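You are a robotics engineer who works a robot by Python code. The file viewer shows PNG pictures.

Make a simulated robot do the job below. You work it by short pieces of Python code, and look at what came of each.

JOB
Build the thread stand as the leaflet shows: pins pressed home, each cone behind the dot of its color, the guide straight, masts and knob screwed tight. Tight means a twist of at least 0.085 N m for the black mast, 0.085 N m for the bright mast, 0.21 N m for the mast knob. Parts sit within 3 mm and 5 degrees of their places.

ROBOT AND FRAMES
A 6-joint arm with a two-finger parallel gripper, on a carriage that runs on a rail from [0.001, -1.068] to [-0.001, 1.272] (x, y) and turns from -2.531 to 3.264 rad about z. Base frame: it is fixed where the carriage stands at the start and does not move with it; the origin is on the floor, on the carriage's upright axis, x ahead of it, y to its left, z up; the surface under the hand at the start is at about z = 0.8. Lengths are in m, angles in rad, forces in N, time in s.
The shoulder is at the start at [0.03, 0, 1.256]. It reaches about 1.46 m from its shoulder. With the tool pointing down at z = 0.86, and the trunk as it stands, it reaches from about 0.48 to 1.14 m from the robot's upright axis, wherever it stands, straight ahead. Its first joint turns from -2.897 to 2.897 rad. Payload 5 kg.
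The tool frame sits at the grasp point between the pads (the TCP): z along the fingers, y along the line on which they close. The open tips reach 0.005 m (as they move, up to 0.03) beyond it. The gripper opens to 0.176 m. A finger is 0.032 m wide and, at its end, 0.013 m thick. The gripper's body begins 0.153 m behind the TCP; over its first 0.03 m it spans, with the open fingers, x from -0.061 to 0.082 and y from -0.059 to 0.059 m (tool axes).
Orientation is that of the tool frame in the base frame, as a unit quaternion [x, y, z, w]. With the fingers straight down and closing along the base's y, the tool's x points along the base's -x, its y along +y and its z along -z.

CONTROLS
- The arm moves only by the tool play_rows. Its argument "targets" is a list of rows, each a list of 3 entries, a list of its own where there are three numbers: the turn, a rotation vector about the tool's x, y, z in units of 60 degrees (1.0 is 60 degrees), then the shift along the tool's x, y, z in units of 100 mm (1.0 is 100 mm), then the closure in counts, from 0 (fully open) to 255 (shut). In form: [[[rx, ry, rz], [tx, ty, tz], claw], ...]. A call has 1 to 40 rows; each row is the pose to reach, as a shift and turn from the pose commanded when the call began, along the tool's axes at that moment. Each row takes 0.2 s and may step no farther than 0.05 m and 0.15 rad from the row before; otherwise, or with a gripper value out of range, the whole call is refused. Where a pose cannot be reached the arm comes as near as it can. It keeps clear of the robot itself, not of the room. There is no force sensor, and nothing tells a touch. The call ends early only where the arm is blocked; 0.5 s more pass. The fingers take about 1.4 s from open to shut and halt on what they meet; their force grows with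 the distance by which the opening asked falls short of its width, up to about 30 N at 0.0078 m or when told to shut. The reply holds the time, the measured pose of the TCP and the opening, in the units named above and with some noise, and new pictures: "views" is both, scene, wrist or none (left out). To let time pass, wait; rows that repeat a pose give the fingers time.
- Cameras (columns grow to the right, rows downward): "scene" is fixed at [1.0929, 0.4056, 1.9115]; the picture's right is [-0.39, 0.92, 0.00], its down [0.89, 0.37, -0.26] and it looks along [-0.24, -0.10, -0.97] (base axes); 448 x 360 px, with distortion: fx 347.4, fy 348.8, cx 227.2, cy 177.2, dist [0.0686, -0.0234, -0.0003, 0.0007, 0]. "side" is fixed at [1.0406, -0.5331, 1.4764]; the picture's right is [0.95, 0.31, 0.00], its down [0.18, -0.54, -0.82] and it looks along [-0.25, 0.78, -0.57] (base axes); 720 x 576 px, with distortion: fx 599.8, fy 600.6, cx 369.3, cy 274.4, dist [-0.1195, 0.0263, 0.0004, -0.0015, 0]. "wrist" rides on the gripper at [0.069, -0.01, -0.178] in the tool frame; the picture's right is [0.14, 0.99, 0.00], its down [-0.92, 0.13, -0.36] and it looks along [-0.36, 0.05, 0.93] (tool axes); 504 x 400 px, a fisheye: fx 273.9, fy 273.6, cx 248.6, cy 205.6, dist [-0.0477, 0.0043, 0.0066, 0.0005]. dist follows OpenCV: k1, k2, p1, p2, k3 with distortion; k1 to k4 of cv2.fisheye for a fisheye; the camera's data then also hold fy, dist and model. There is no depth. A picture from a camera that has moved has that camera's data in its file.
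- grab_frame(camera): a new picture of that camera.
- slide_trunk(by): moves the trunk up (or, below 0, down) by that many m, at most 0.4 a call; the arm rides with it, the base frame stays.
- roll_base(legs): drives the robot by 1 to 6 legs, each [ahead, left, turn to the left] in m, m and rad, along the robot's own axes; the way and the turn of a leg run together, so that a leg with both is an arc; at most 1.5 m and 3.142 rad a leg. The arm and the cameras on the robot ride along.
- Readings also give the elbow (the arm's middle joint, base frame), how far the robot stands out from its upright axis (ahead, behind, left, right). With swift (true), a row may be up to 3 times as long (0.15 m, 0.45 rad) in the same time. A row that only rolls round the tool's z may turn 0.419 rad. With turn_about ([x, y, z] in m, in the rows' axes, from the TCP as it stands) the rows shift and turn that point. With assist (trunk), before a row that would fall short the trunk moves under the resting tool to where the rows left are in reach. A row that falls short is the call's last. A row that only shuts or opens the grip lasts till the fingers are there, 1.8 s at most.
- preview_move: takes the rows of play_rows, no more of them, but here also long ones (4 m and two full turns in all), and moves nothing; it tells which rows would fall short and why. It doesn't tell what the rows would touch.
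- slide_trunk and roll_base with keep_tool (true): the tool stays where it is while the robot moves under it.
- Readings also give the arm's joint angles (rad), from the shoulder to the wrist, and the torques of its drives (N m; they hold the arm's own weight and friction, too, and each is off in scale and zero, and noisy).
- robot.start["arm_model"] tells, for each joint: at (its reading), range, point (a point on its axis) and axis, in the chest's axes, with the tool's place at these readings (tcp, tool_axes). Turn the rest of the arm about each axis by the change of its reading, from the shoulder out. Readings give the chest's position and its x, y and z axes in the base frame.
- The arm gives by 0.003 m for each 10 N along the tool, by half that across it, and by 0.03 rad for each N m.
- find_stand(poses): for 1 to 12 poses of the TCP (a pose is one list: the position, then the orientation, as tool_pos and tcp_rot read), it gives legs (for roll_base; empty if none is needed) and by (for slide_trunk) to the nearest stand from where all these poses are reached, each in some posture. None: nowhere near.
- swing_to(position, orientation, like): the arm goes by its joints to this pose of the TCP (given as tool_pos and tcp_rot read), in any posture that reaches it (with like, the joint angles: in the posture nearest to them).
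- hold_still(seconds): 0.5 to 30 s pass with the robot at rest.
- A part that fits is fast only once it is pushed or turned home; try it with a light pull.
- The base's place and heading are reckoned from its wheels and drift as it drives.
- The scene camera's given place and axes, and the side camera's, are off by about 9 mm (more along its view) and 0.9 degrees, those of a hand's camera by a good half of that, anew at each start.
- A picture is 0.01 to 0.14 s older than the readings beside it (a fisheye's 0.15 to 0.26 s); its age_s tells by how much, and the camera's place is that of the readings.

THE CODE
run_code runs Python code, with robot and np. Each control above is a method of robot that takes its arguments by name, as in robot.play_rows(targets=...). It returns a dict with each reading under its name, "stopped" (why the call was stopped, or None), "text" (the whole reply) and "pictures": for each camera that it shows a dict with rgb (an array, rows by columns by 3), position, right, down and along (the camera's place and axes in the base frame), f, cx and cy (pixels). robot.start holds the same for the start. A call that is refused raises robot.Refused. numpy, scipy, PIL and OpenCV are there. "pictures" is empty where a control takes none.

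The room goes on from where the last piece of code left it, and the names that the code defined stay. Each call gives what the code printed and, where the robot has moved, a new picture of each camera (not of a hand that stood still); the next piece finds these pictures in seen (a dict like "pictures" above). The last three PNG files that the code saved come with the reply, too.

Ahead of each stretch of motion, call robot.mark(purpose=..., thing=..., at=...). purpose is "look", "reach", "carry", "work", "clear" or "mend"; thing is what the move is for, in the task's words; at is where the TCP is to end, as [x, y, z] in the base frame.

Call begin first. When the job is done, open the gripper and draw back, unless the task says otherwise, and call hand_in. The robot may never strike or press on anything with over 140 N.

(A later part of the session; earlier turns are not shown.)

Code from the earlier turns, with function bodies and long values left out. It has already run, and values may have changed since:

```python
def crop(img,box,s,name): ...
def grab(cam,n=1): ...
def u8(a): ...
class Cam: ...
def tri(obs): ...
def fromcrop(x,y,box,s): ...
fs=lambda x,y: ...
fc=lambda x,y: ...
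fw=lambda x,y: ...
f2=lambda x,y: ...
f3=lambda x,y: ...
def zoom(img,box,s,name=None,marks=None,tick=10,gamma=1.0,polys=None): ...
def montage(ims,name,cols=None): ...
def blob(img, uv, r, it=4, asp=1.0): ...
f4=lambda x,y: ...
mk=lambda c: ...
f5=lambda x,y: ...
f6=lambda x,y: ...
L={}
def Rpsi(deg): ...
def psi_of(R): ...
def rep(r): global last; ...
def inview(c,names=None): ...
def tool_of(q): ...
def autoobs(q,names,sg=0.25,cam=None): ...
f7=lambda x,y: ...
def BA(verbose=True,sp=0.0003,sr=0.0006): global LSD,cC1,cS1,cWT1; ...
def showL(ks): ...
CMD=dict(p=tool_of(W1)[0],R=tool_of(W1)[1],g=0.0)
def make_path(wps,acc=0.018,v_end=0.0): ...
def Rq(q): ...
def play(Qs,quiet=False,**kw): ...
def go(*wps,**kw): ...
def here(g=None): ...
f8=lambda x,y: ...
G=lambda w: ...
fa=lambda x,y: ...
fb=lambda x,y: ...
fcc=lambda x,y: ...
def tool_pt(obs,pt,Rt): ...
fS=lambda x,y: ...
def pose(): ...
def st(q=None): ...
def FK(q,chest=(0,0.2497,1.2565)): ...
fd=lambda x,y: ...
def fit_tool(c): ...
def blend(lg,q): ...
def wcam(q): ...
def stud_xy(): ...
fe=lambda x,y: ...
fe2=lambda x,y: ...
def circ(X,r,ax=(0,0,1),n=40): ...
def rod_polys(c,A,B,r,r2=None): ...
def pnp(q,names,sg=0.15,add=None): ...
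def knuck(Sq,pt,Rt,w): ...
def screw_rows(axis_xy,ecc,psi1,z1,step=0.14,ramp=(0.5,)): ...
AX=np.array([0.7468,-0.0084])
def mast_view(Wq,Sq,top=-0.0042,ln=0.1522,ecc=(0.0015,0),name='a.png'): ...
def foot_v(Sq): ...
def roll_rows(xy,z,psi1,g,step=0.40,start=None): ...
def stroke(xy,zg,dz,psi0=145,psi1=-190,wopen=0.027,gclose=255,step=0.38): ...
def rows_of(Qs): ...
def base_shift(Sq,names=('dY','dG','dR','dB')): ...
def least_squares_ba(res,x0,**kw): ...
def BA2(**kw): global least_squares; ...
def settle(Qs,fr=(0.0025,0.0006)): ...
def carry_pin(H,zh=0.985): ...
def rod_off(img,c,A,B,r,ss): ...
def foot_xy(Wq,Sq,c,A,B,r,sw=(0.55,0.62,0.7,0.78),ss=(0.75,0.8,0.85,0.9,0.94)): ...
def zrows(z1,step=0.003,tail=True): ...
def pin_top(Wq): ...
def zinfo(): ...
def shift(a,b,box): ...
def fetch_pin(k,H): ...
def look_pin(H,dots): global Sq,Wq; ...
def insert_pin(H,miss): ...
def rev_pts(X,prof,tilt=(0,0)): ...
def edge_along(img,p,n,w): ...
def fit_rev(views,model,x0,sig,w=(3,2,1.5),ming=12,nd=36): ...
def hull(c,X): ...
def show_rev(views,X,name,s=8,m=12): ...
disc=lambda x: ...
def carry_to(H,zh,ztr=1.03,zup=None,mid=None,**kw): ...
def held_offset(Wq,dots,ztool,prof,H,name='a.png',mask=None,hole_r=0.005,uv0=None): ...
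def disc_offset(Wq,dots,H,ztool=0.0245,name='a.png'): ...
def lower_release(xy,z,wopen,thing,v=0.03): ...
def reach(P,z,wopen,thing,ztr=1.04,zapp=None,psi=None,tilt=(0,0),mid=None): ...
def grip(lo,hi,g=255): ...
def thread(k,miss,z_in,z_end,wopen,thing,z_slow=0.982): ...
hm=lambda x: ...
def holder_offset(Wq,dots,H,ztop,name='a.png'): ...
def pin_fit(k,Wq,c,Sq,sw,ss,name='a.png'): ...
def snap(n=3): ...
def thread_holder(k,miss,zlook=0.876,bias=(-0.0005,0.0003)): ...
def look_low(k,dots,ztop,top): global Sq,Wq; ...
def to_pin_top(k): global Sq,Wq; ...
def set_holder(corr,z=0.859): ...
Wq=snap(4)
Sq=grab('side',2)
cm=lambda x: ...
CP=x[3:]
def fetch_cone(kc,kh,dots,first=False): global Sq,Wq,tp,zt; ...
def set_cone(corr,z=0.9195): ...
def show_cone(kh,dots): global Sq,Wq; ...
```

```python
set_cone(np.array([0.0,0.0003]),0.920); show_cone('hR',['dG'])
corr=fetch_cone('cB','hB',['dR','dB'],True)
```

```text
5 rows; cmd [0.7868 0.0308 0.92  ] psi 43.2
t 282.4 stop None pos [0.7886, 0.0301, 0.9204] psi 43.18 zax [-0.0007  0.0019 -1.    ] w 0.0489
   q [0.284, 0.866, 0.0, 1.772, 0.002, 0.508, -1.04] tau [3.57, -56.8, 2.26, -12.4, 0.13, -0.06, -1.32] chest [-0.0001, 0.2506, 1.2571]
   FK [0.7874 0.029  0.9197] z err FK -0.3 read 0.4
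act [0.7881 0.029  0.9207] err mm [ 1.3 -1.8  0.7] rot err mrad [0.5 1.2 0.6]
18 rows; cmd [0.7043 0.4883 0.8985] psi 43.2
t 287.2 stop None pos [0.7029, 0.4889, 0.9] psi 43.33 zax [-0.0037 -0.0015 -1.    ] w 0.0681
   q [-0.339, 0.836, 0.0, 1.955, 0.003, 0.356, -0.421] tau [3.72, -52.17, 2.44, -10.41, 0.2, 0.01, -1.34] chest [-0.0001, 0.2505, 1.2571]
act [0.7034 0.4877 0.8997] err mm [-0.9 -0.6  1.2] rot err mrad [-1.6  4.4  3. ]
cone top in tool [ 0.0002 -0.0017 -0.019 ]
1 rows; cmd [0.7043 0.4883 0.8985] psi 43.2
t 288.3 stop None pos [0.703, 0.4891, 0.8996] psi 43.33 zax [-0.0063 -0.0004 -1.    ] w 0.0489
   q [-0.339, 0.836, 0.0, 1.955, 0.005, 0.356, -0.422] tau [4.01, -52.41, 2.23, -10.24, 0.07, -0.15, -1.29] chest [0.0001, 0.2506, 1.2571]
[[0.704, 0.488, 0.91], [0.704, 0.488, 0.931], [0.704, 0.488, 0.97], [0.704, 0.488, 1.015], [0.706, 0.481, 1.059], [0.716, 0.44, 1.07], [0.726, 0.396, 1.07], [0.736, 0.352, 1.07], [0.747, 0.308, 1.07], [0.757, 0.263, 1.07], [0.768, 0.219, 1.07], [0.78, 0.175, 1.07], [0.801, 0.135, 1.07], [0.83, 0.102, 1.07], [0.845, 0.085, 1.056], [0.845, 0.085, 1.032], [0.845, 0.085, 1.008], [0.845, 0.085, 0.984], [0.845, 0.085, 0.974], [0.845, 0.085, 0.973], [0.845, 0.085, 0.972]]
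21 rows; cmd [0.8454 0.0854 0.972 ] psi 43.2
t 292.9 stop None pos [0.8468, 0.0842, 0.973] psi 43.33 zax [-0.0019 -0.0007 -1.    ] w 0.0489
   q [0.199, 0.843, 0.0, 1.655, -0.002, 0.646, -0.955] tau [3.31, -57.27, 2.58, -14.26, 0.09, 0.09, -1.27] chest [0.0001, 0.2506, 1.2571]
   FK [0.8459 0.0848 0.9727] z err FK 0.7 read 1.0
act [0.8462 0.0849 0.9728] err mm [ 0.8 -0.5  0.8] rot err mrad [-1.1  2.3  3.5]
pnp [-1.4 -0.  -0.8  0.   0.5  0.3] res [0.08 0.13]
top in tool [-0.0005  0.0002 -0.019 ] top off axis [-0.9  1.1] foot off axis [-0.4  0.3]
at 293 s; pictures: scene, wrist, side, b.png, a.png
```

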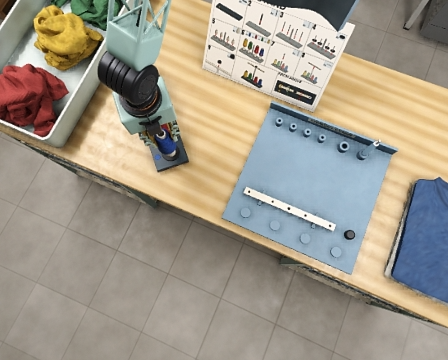

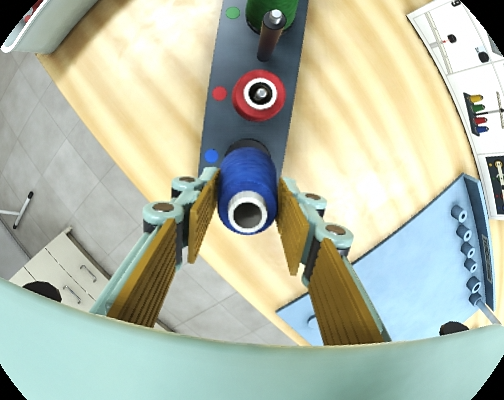

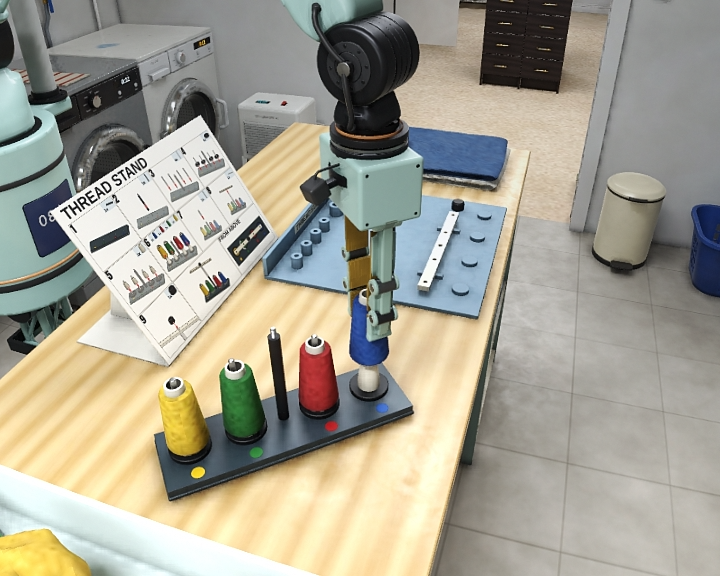

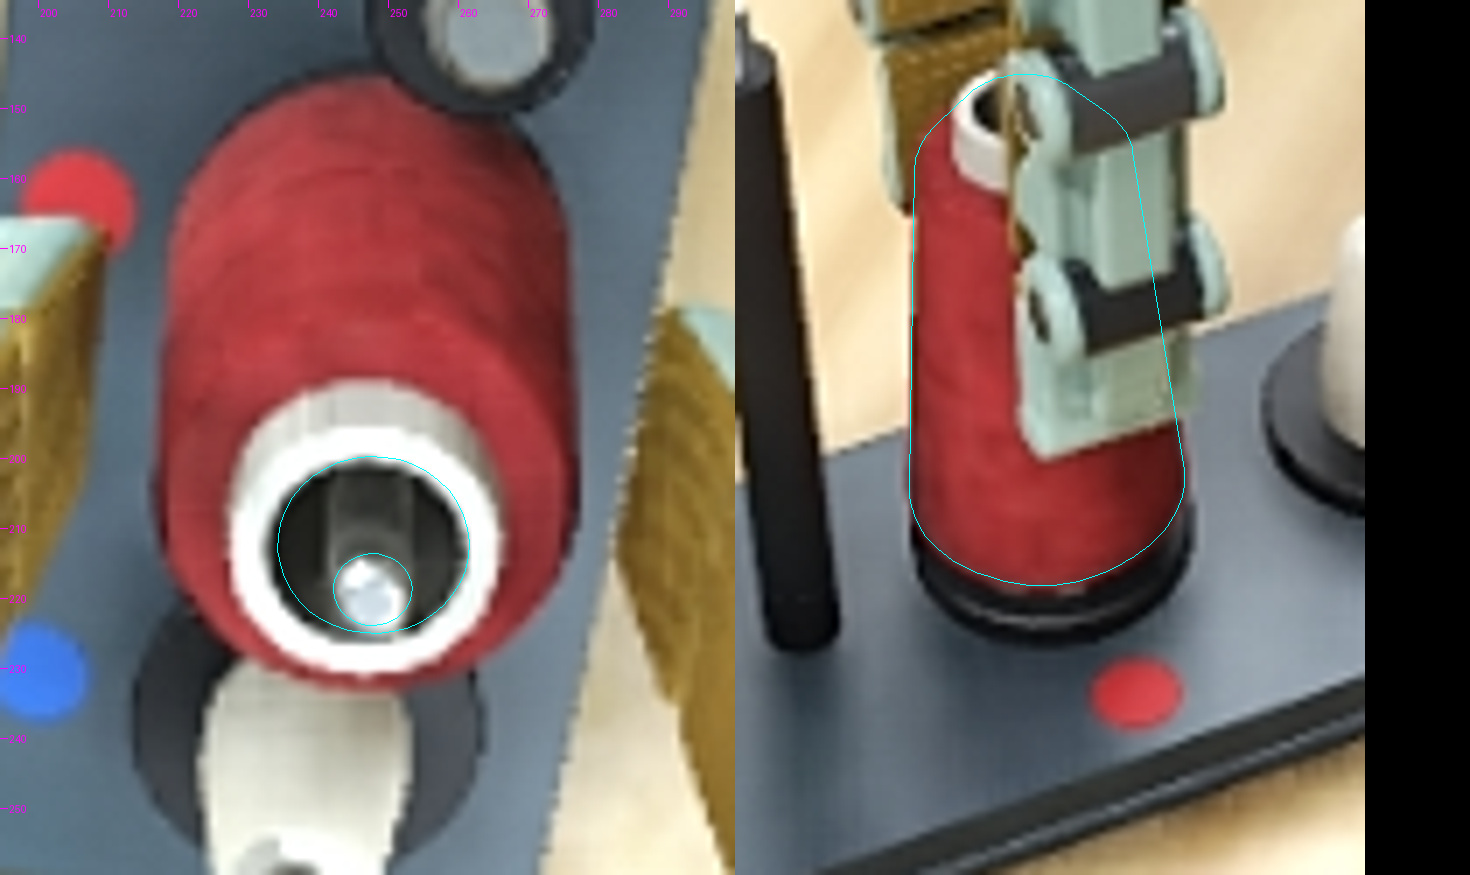

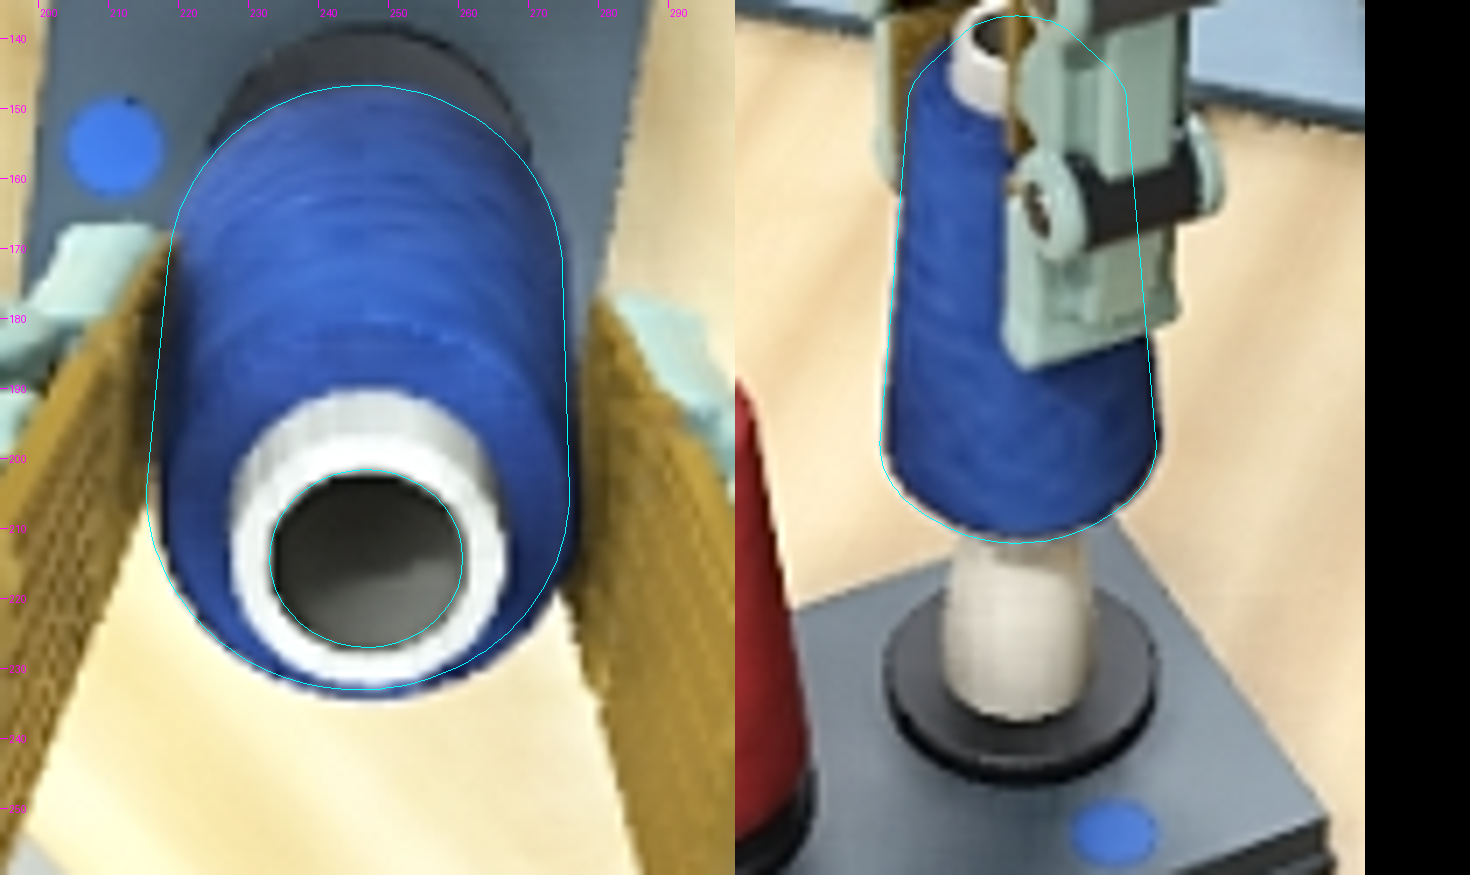

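```python
set_cone(np.array([0.0004,-0.0004]),0.9205); show_cone('hB',['dR'])
showL('MB MBs s5')
P=(L['MB']+L['MBs'])/2; x,y=CMD['p'][:2]
robot.mark(purpose='reach',thing='bright mast',at=[P[0],P[1],0.995])
Qs=settle(make_path([dict(p=[x,y,1.01],r=0.02),dict(p=[x-0.05,y+0.1,1.02],psi=50,r=0.05),dict(p=[P[0],P[1]+0.001,1.015],psi=140,g=G(0.034),r=0.012),dict(p=[P[0],P[1]+0.001,0.995],v=0.02)]))
r=play(Qs); Wq=snap(4); Sq=grab('side',2); Cq=grab('scene',2); c=wcam(Wq)
zoom(Wq['avg'],(215,135,280,210),13,'a.png',inview(c,['MB','MBs','s5']),5)
zoom(Sq['avg'],(140,300,425,510),5,'c.png',None,0)
```

```text
5 rows; cmd [0.8458 0.085  0.9205] psi 43.2
t 294.4 stop None pos [0.8462, 0.0849, 0.9212] psi 43.33 zax [-0.0045  0.0004 -1.    ] w 0.0489
   q [0.201, 0.904, 0.0, 1.658, -0.002, 0.583, -0.956] tau [3.39, -59.4, 2.57, -13.29, 0.2, -0.01, -1.31] chest [0.0, 0.2505, 1.2571]
   FK [0.8456 0.0832 0.9209] z err FK 0.4 read 0.7
act [0.8455 0.0841 0.9219] err mm [-0.2 -0.8  1.4] rot err mrad [-0.6  1.4  1.8]
MB [0.6041 0.6622 0.9492] [1.  1.4 1.6]
MBs [0.6042 0.6626 0.9249] [1.  1.4 1.7]
s5 [0.6045 0.6622 0.8276] [1.  1.4 1.8]
20 rows; cmd [0.6041 0.6634 0.995 ] psi 140.0
t 299.2 stop None pos [0.6049, 0.6634, 0.9942] psi 139.87 zax [-0.0007 -0.0019 -1.    ] w 0.0335
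   q [-0.623, 0.698, 0.0, 1.965, -0.002, 0.478, -1.817] tau [4.27, -49.26, 2.34, -11.66, 0.22, -0.08, -1.38] chest [0.0, 0.2506, 1.2571]
act [0.6052 0.6627 0.9948] err mm [ 1.  -0.7 -0.2] rot err mrad [-0.7 -0.8 -2.1]
at 299 s; pictures: scene, wrist, side, b.png, a.png, c.png
```

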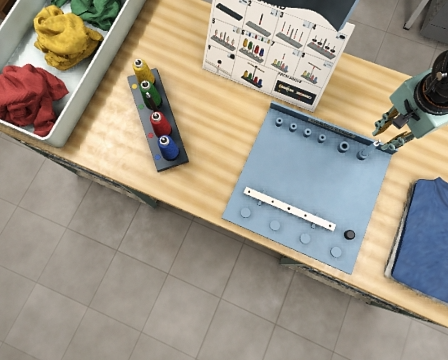

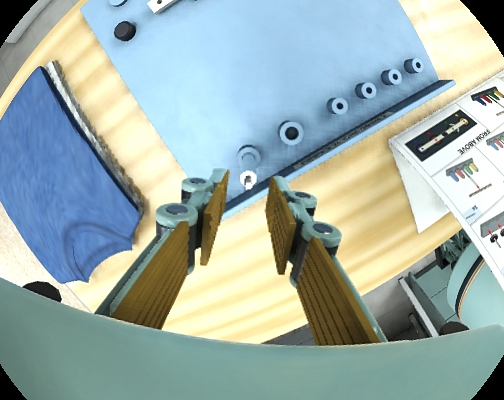

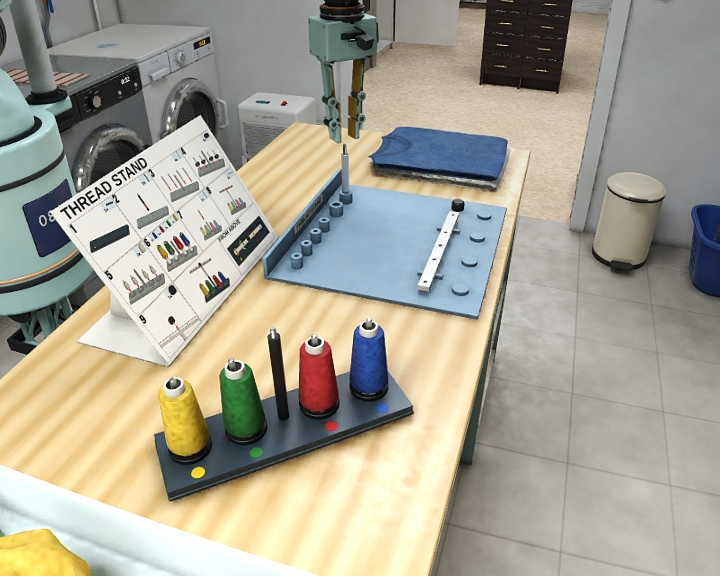

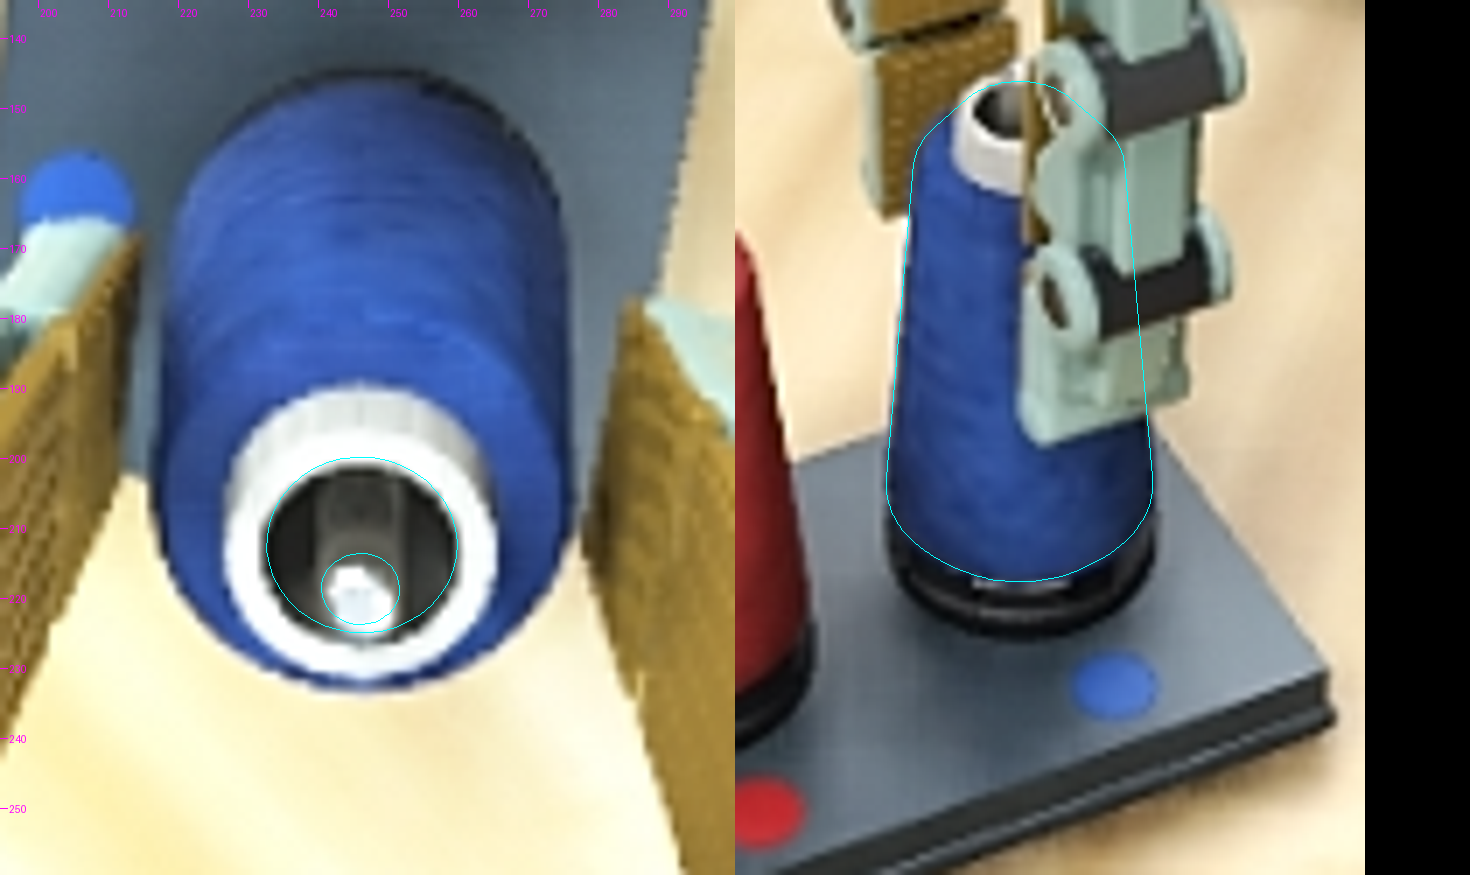

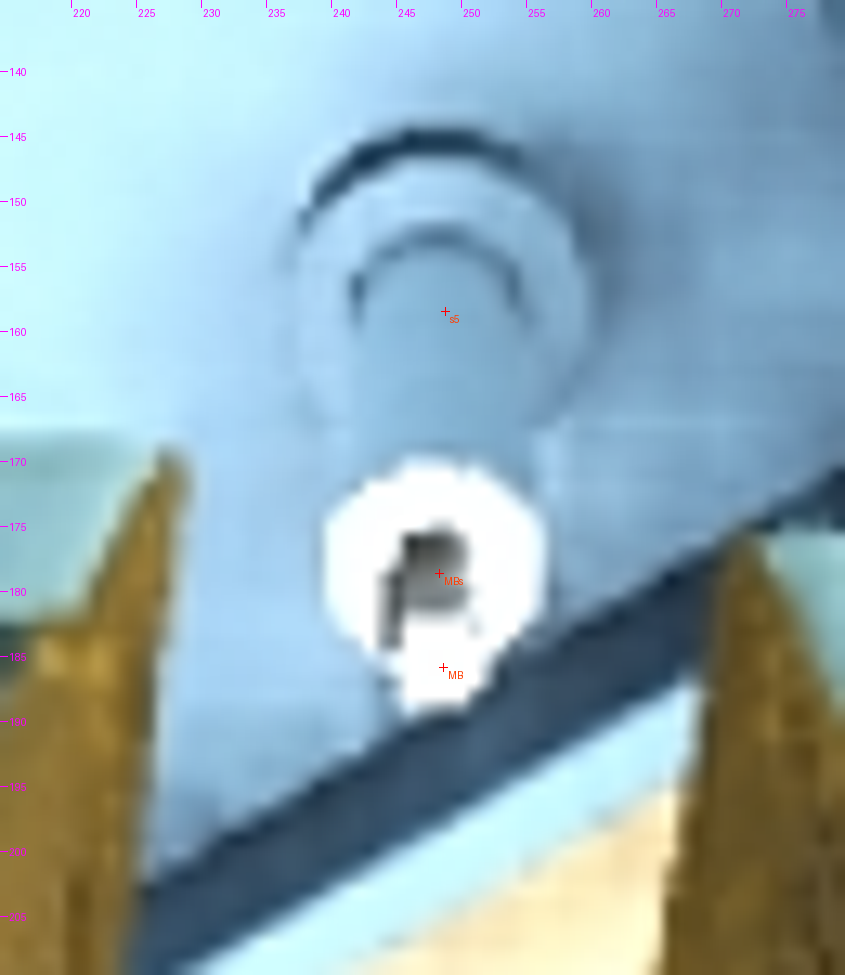

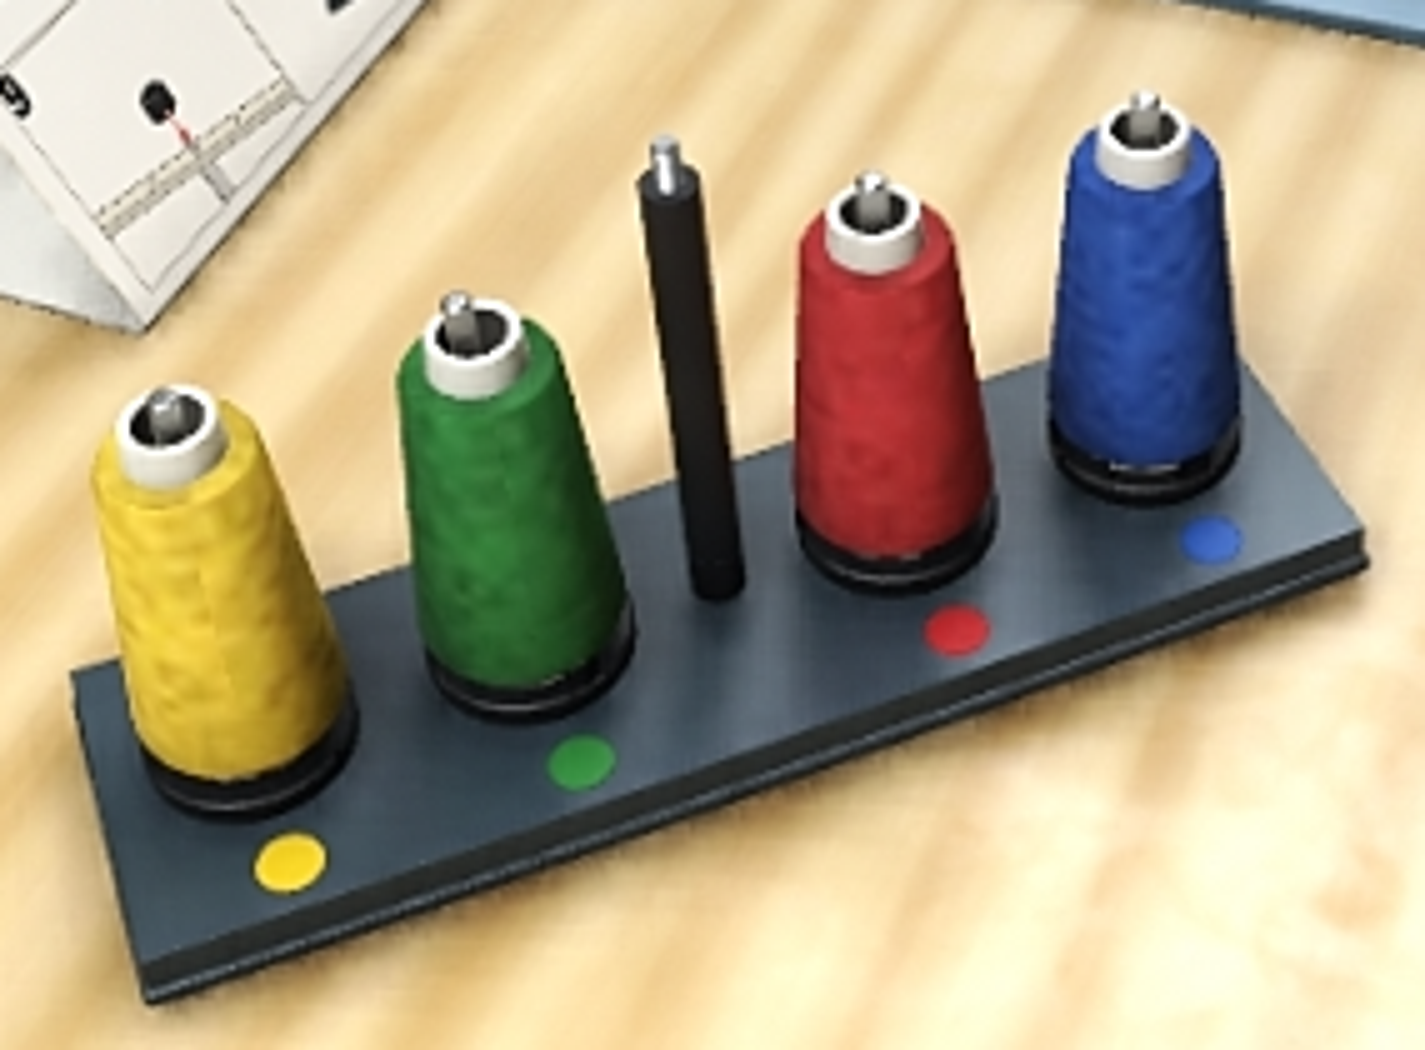

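```python
import inspect
print(CMD)
Sq=grab('side',4); Cq=grab('scene',4); Wq=snap(3)
zoom(Sq['avg'],(0,0,720,576),1.6,'s.png',tick=50)
zoom(Cq['avg'],(0,0,448,360),2.4,'c.png',tick=50)
zoom(Wq['avg'],(0,0,504,400),2,'w.png',tick=50)
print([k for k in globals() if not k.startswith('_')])
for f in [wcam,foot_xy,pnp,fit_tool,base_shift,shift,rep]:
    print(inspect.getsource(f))
```

```text
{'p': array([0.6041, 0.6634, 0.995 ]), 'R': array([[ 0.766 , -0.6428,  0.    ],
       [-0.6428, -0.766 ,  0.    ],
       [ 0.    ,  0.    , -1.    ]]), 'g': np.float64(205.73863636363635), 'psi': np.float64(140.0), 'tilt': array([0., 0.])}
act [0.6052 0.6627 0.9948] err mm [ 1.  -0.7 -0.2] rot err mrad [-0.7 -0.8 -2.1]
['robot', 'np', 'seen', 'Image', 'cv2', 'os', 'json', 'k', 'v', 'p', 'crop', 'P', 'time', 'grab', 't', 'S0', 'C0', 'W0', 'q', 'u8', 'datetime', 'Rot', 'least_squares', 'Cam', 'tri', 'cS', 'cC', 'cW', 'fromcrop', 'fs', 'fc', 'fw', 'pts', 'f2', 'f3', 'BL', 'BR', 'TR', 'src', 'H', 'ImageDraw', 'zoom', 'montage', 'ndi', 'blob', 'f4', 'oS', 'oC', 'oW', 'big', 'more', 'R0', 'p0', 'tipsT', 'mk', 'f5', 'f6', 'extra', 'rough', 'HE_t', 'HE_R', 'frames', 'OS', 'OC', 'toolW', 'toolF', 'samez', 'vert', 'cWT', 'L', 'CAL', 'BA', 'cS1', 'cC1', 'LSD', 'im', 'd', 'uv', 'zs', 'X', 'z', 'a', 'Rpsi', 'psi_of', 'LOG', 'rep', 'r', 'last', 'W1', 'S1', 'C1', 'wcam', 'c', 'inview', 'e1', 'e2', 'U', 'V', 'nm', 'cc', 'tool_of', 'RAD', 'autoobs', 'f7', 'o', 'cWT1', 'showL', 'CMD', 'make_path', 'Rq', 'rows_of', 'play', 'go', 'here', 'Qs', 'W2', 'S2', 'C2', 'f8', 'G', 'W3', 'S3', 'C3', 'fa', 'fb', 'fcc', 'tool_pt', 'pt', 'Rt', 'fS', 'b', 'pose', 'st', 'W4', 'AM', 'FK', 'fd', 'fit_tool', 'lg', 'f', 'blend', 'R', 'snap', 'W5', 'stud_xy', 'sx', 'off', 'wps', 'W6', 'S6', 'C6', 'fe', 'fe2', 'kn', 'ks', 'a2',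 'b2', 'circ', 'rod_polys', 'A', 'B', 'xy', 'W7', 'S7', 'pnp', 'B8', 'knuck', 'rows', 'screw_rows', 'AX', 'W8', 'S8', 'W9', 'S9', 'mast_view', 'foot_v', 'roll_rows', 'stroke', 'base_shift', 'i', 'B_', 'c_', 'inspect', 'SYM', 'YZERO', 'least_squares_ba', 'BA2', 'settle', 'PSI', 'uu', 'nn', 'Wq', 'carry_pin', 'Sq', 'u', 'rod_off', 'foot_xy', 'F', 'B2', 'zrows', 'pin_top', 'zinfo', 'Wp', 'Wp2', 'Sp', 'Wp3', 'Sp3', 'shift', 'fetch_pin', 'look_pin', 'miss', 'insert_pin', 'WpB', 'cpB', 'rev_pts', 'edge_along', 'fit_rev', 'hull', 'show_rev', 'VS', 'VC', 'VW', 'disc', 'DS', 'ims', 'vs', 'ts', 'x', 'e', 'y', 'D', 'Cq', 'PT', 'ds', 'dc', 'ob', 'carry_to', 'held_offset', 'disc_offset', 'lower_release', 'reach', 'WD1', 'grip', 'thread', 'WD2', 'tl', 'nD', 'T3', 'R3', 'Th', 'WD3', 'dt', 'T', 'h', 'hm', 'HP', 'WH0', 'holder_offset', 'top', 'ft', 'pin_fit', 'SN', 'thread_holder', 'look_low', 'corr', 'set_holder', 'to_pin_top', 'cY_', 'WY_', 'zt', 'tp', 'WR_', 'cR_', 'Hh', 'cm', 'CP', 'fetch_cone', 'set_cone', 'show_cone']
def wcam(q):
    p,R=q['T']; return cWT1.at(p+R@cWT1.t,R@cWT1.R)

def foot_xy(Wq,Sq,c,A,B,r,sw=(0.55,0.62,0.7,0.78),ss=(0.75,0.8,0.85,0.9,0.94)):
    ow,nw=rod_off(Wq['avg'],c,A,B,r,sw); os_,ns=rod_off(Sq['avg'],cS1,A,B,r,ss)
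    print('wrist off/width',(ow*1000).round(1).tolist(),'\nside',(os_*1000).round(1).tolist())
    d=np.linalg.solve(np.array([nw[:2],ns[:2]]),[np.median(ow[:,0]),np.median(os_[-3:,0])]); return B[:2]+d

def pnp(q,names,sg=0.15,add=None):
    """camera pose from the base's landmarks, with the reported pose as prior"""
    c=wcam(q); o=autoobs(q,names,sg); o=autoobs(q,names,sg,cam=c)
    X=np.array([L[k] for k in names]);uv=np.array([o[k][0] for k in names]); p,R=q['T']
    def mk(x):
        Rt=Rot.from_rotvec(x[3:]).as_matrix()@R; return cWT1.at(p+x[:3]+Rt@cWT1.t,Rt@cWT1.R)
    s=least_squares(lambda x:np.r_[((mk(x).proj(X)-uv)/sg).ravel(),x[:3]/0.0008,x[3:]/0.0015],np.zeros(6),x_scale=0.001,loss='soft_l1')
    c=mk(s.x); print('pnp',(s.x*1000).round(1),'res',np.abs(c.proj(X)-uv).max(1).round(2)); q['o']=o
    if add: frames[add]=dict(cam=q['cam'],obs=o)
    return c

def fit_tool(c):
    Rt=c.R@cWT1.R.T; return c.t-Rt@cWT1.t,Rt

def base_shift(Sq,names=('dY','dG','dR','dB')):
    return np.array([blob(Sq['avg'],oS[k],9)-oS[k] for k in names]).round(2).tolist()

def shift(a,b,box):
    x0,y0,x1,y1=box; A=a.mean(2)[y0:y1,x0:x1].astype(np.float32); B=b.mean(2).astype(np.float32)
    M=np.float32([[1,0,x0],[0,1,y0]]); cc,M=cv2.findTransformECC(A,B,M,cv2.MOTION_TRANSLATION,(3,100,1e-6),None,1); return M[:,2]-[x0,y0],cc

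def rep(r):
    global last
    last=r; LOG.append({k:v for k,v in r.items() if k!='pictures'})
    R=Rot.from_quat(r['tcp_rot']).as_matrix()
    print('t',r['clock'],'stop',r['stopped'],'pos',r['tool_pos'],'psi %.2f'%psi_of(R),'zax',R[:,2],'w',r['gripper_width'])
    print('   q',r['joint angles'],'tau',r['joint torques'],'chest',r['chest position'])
at 299 s; pictures: s.png, c.png, w.png
```

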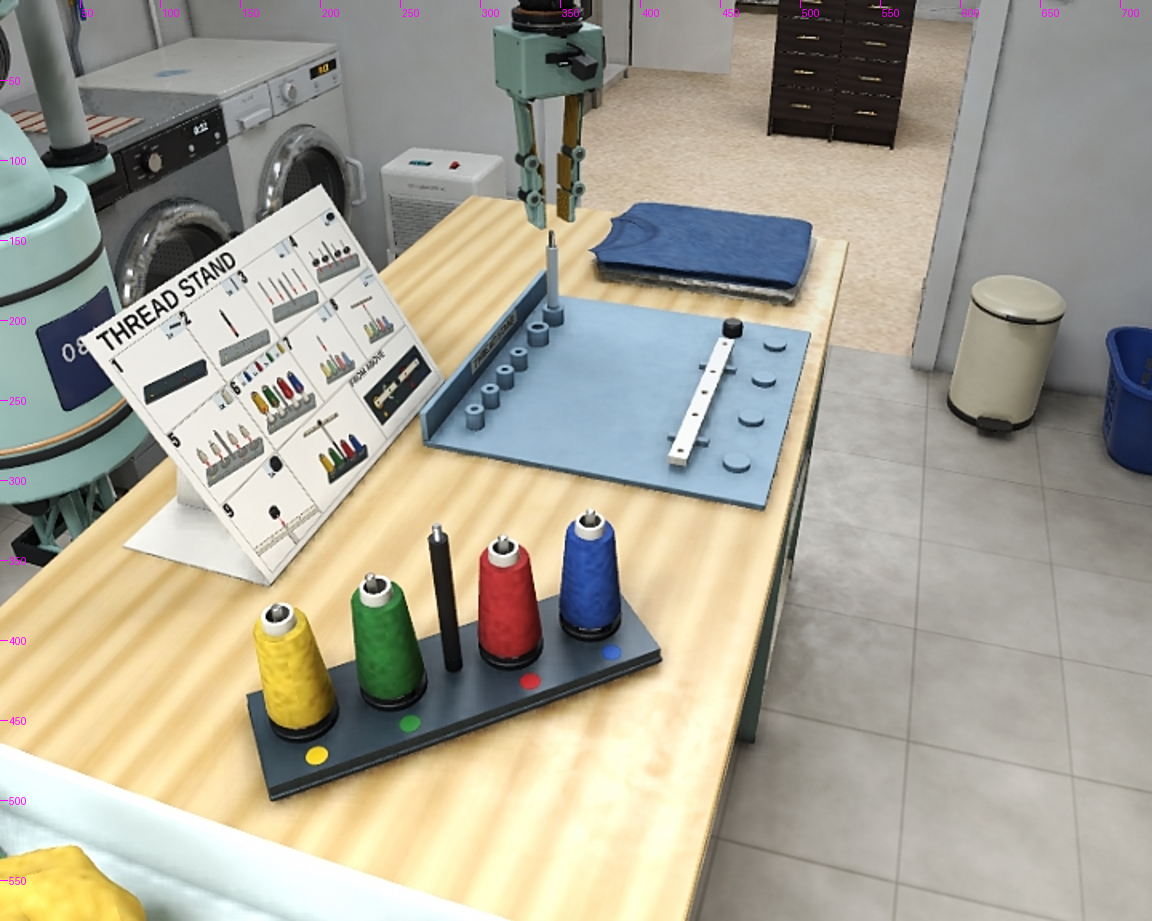

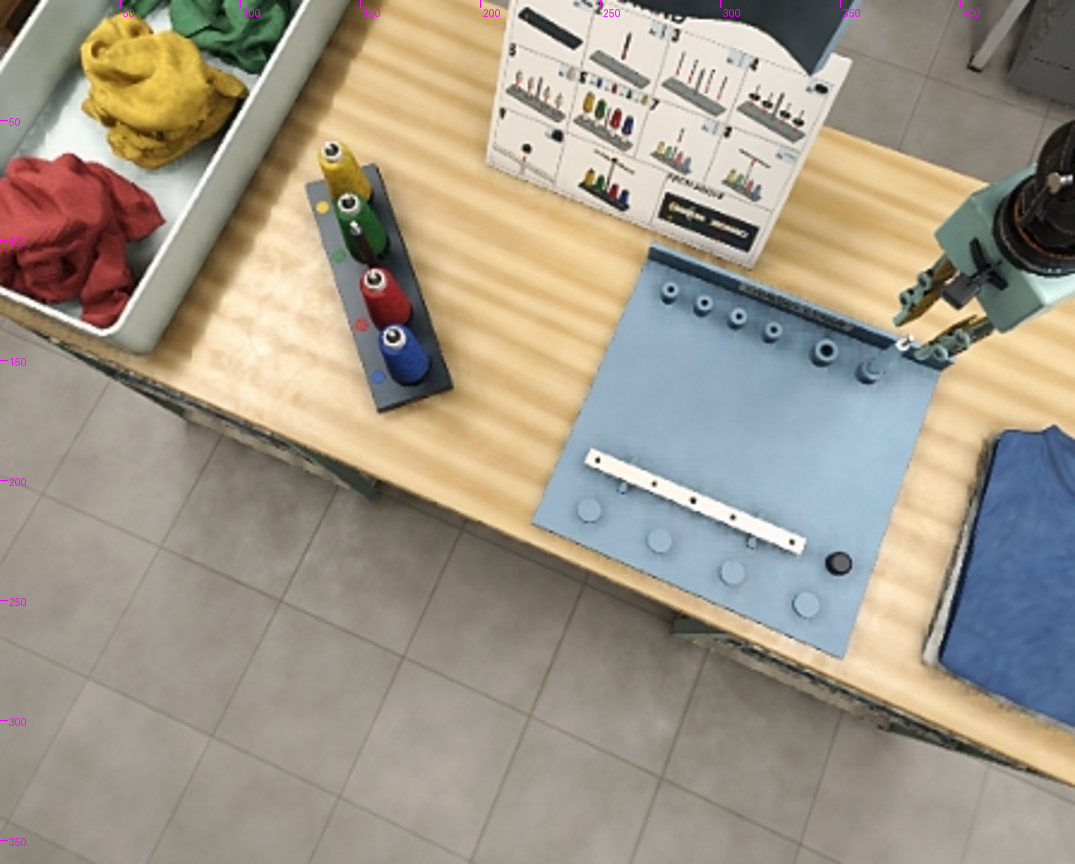

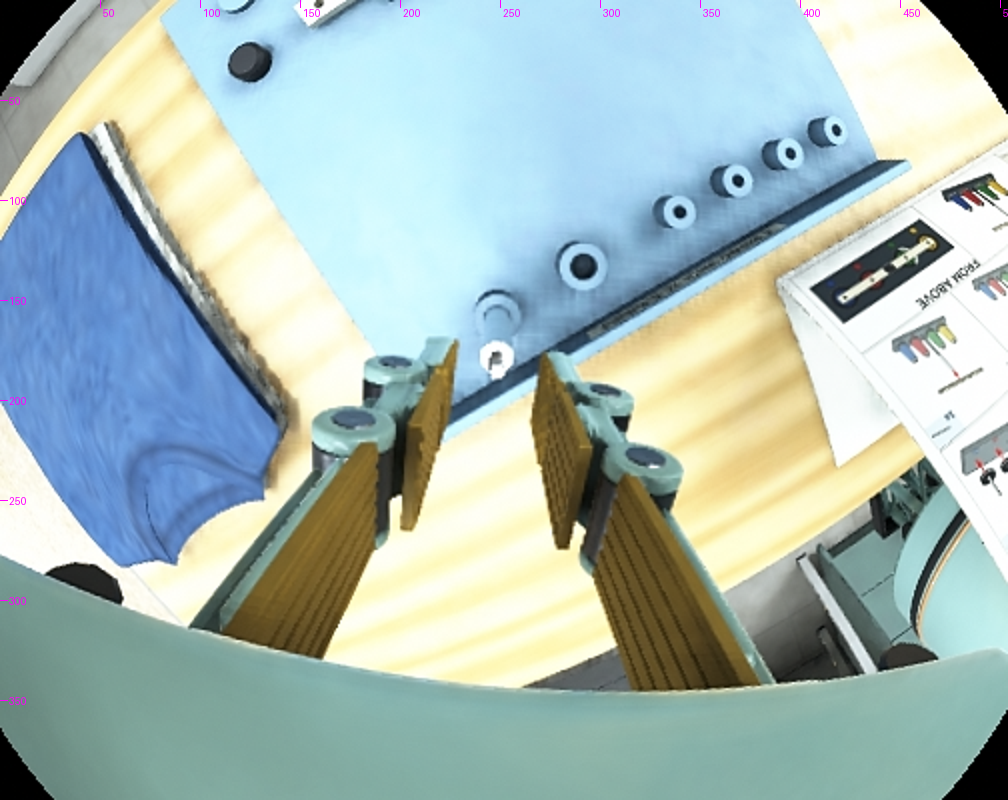

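```python
A=np.r_[AX,0.9695]; B=np.r_[AX,0.8172]
pl=rod_polys(cS1,A,B,0.008)+rod_polys(cS1,np.r_[AX,0.983],A,0.003)
u,v=cS1.proj(A[None])[0]
i1=zoom(Sq['avg'],(u-22,v-22,u+22,v+30),16,None,polys=pl,gamma=0.7,tick=5)
i2=zoom(Sq['avg'],(u-22,v-22,u+22,v+30),16,None,gamma=0.7,tick=5)
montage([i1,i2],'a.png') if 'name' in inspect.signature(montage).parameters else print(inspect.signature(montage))
o,n=rod_off(Sq['avg'],cS1,A,B,0.008,(0.08,0.15,0.3,0.45,0.6,0.75,0.9)); print((o*1000).round(2),n)
u,v=cC1.proj(A[None])[0]
pl=rod_polys(cC1,A,B,0.008)+rod_polys(cC1,np.r_[AX,0.983],A,0.003)
montage([zoom(Cq['avg'],(u-15,v-15,u+15,v+20),22,None,polys=pl,gamma=0.7,tick=5),zoom(Cq['avg'],(u-15,v-15,u+15,v+20),22,None,gamma=0.7,tick=5)],'b.png')
M=np.array([0.6047,0.6622]); A2=np.r_[M,0.925];B2_=np.r_[M,0.8305]
u,v=cS1.proj(A2[None])[0]
pl=rod_polys(cS1,A2,B2_,0.008)+rod_polys(cS1,np.r_[M,0.949],A2,0.003)
montage([zoom(Sq['avg'],(u-18,v-18,u+18,v+50),13,None,polys=pl,tick=5),zoom(Sq['avg'],(u-18,v-18,u+18,v+50),13,None,tick=5)],'c.png')
```

```text
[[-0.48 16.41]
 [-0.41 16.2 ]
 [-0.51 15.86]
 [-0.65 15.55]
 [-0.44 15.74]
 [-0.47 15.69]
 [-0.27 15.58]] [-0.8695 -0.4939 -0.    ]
at 299 s; pictures: a.png, b.png, c.png
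```

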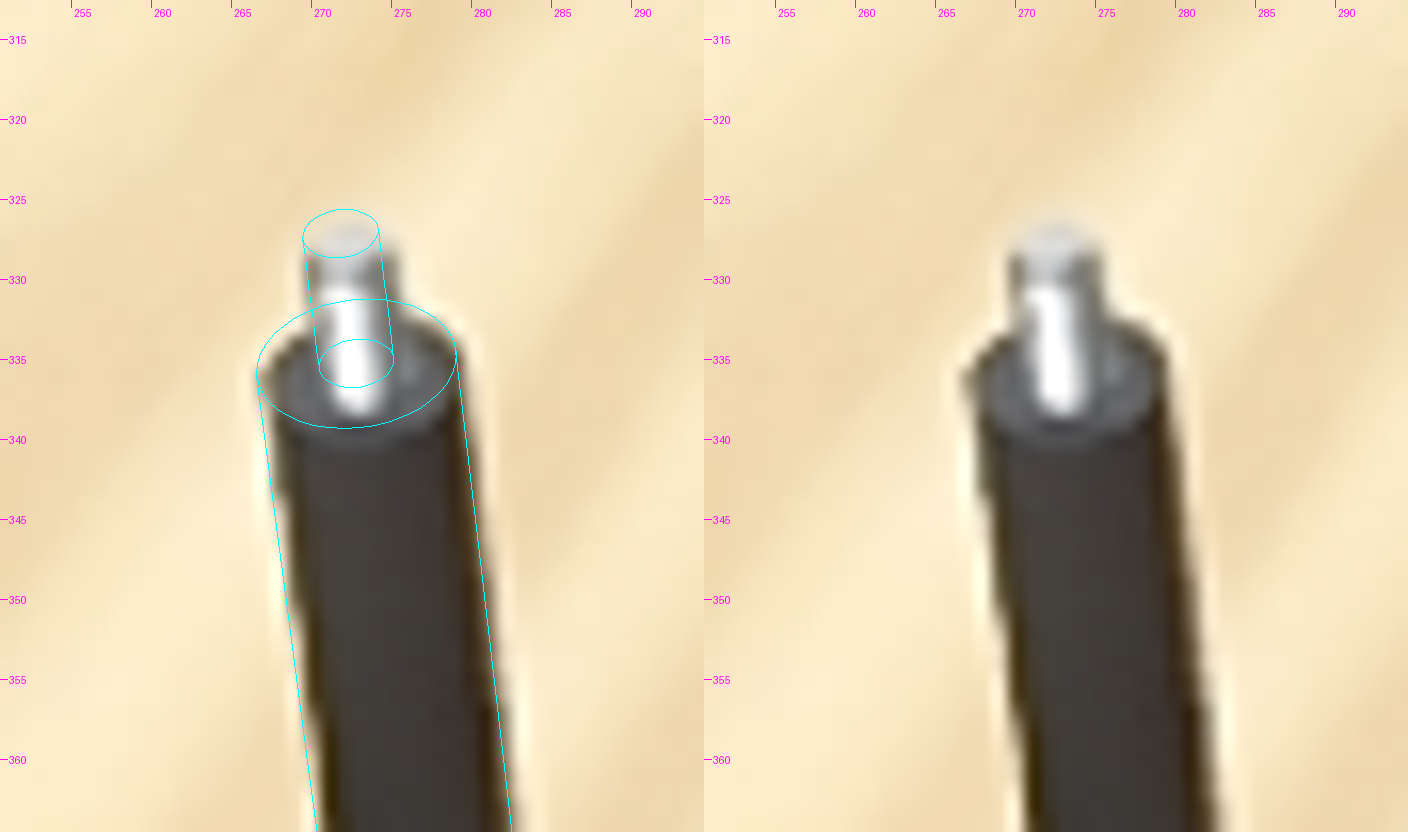

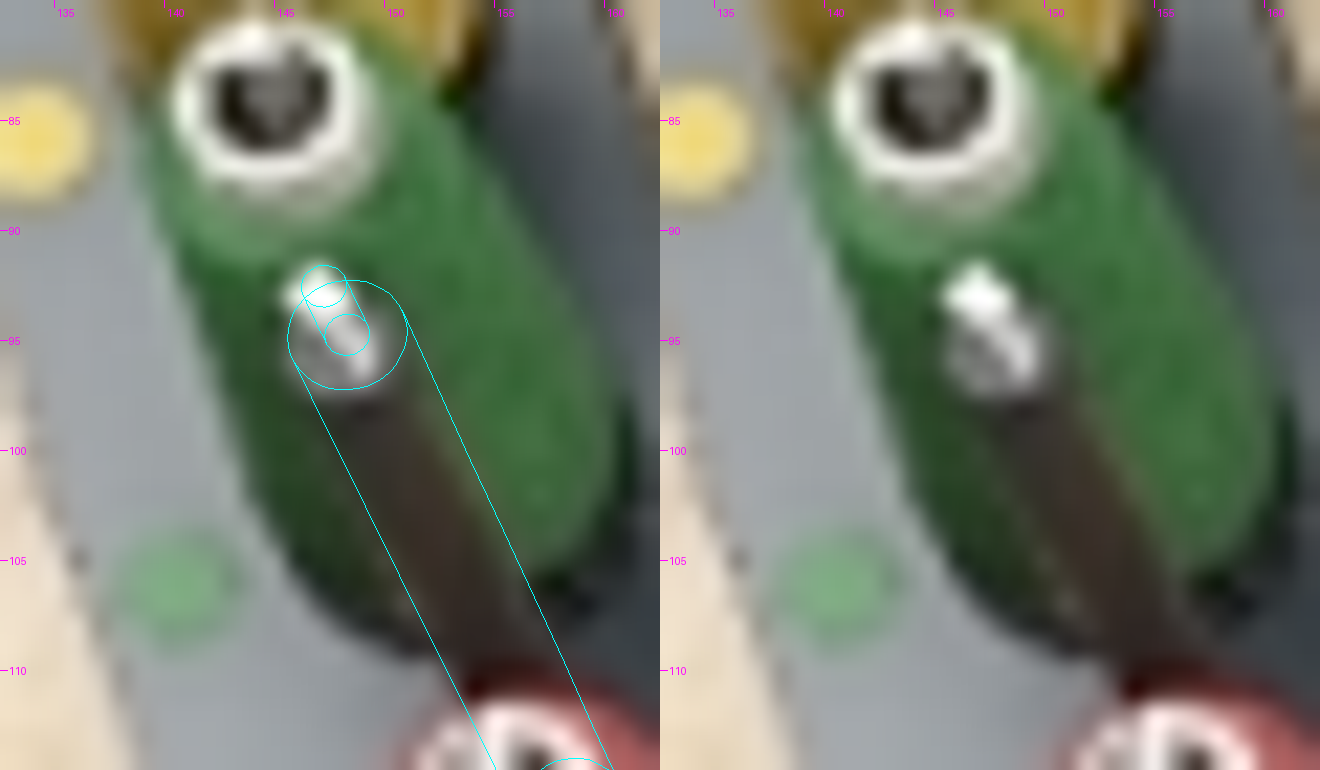

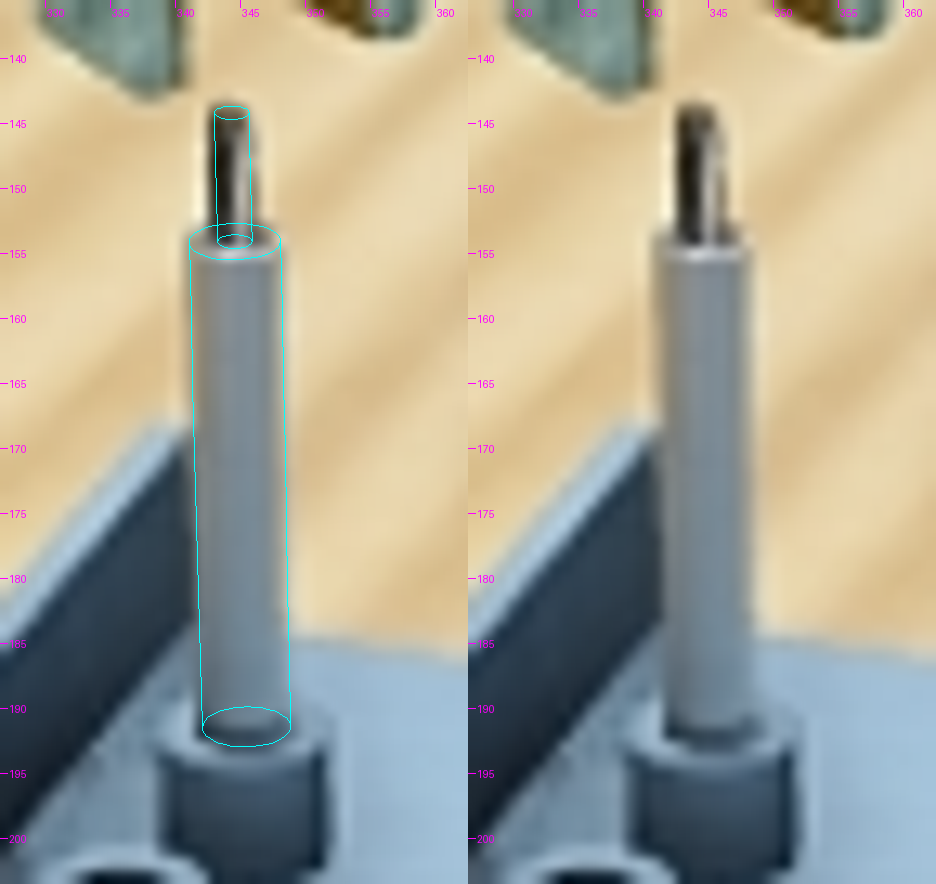

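```python
robot.mark(purpose='reach',thing='bright mast',at=[0.604,0.6632,0.919])
Qs=make_path([dict(p=[0.6040,0.6632,0.935],v=0.03,r=0.002),dict(p=[0.6040,0.6632,0.919],v=0.008)])
play(Qs,quiet=True); zinfo()
grip(0.009,0.018)
Wq=snap(3); Sq=grab('side',3)
u,v=cS1.proj(np.r_[M,0.9][None])[0]
montage([zoom(Sq['avg'],(u-35,v-50,u+35,v+50),7,None,tick=10),zoom(Wq['avg'],(190,130,310,270),5,None)],'a.png')
```

```text
FK [0.6054 0.6614 0.9188] z err FK -0.2 read -0.3
1 rows; cmd [0.604  0.6632 0.919 ] psi 140.0
t 301.8 stop None pos [0.6052, 0.6629, 0.9189] psi 140.23 zax [ 0. -0. -1.] w 0.0164
   q [-0.621, 0.801, 0.0, 1.976, 0.002, 0.365, -1.826] tau [3.98, -51.84, 2.19, -10.15, 0.13, -0.05, -1.25] chest [0.0001, 0.2506, 1.2571]
act [0.6051 0.6619 0.9194] err mm [ 1.1 -1.3  0.4] rot err mrad [-0.   0.5  2.6]
at 302 s; pictures: scene, wrist, side, a.png
```

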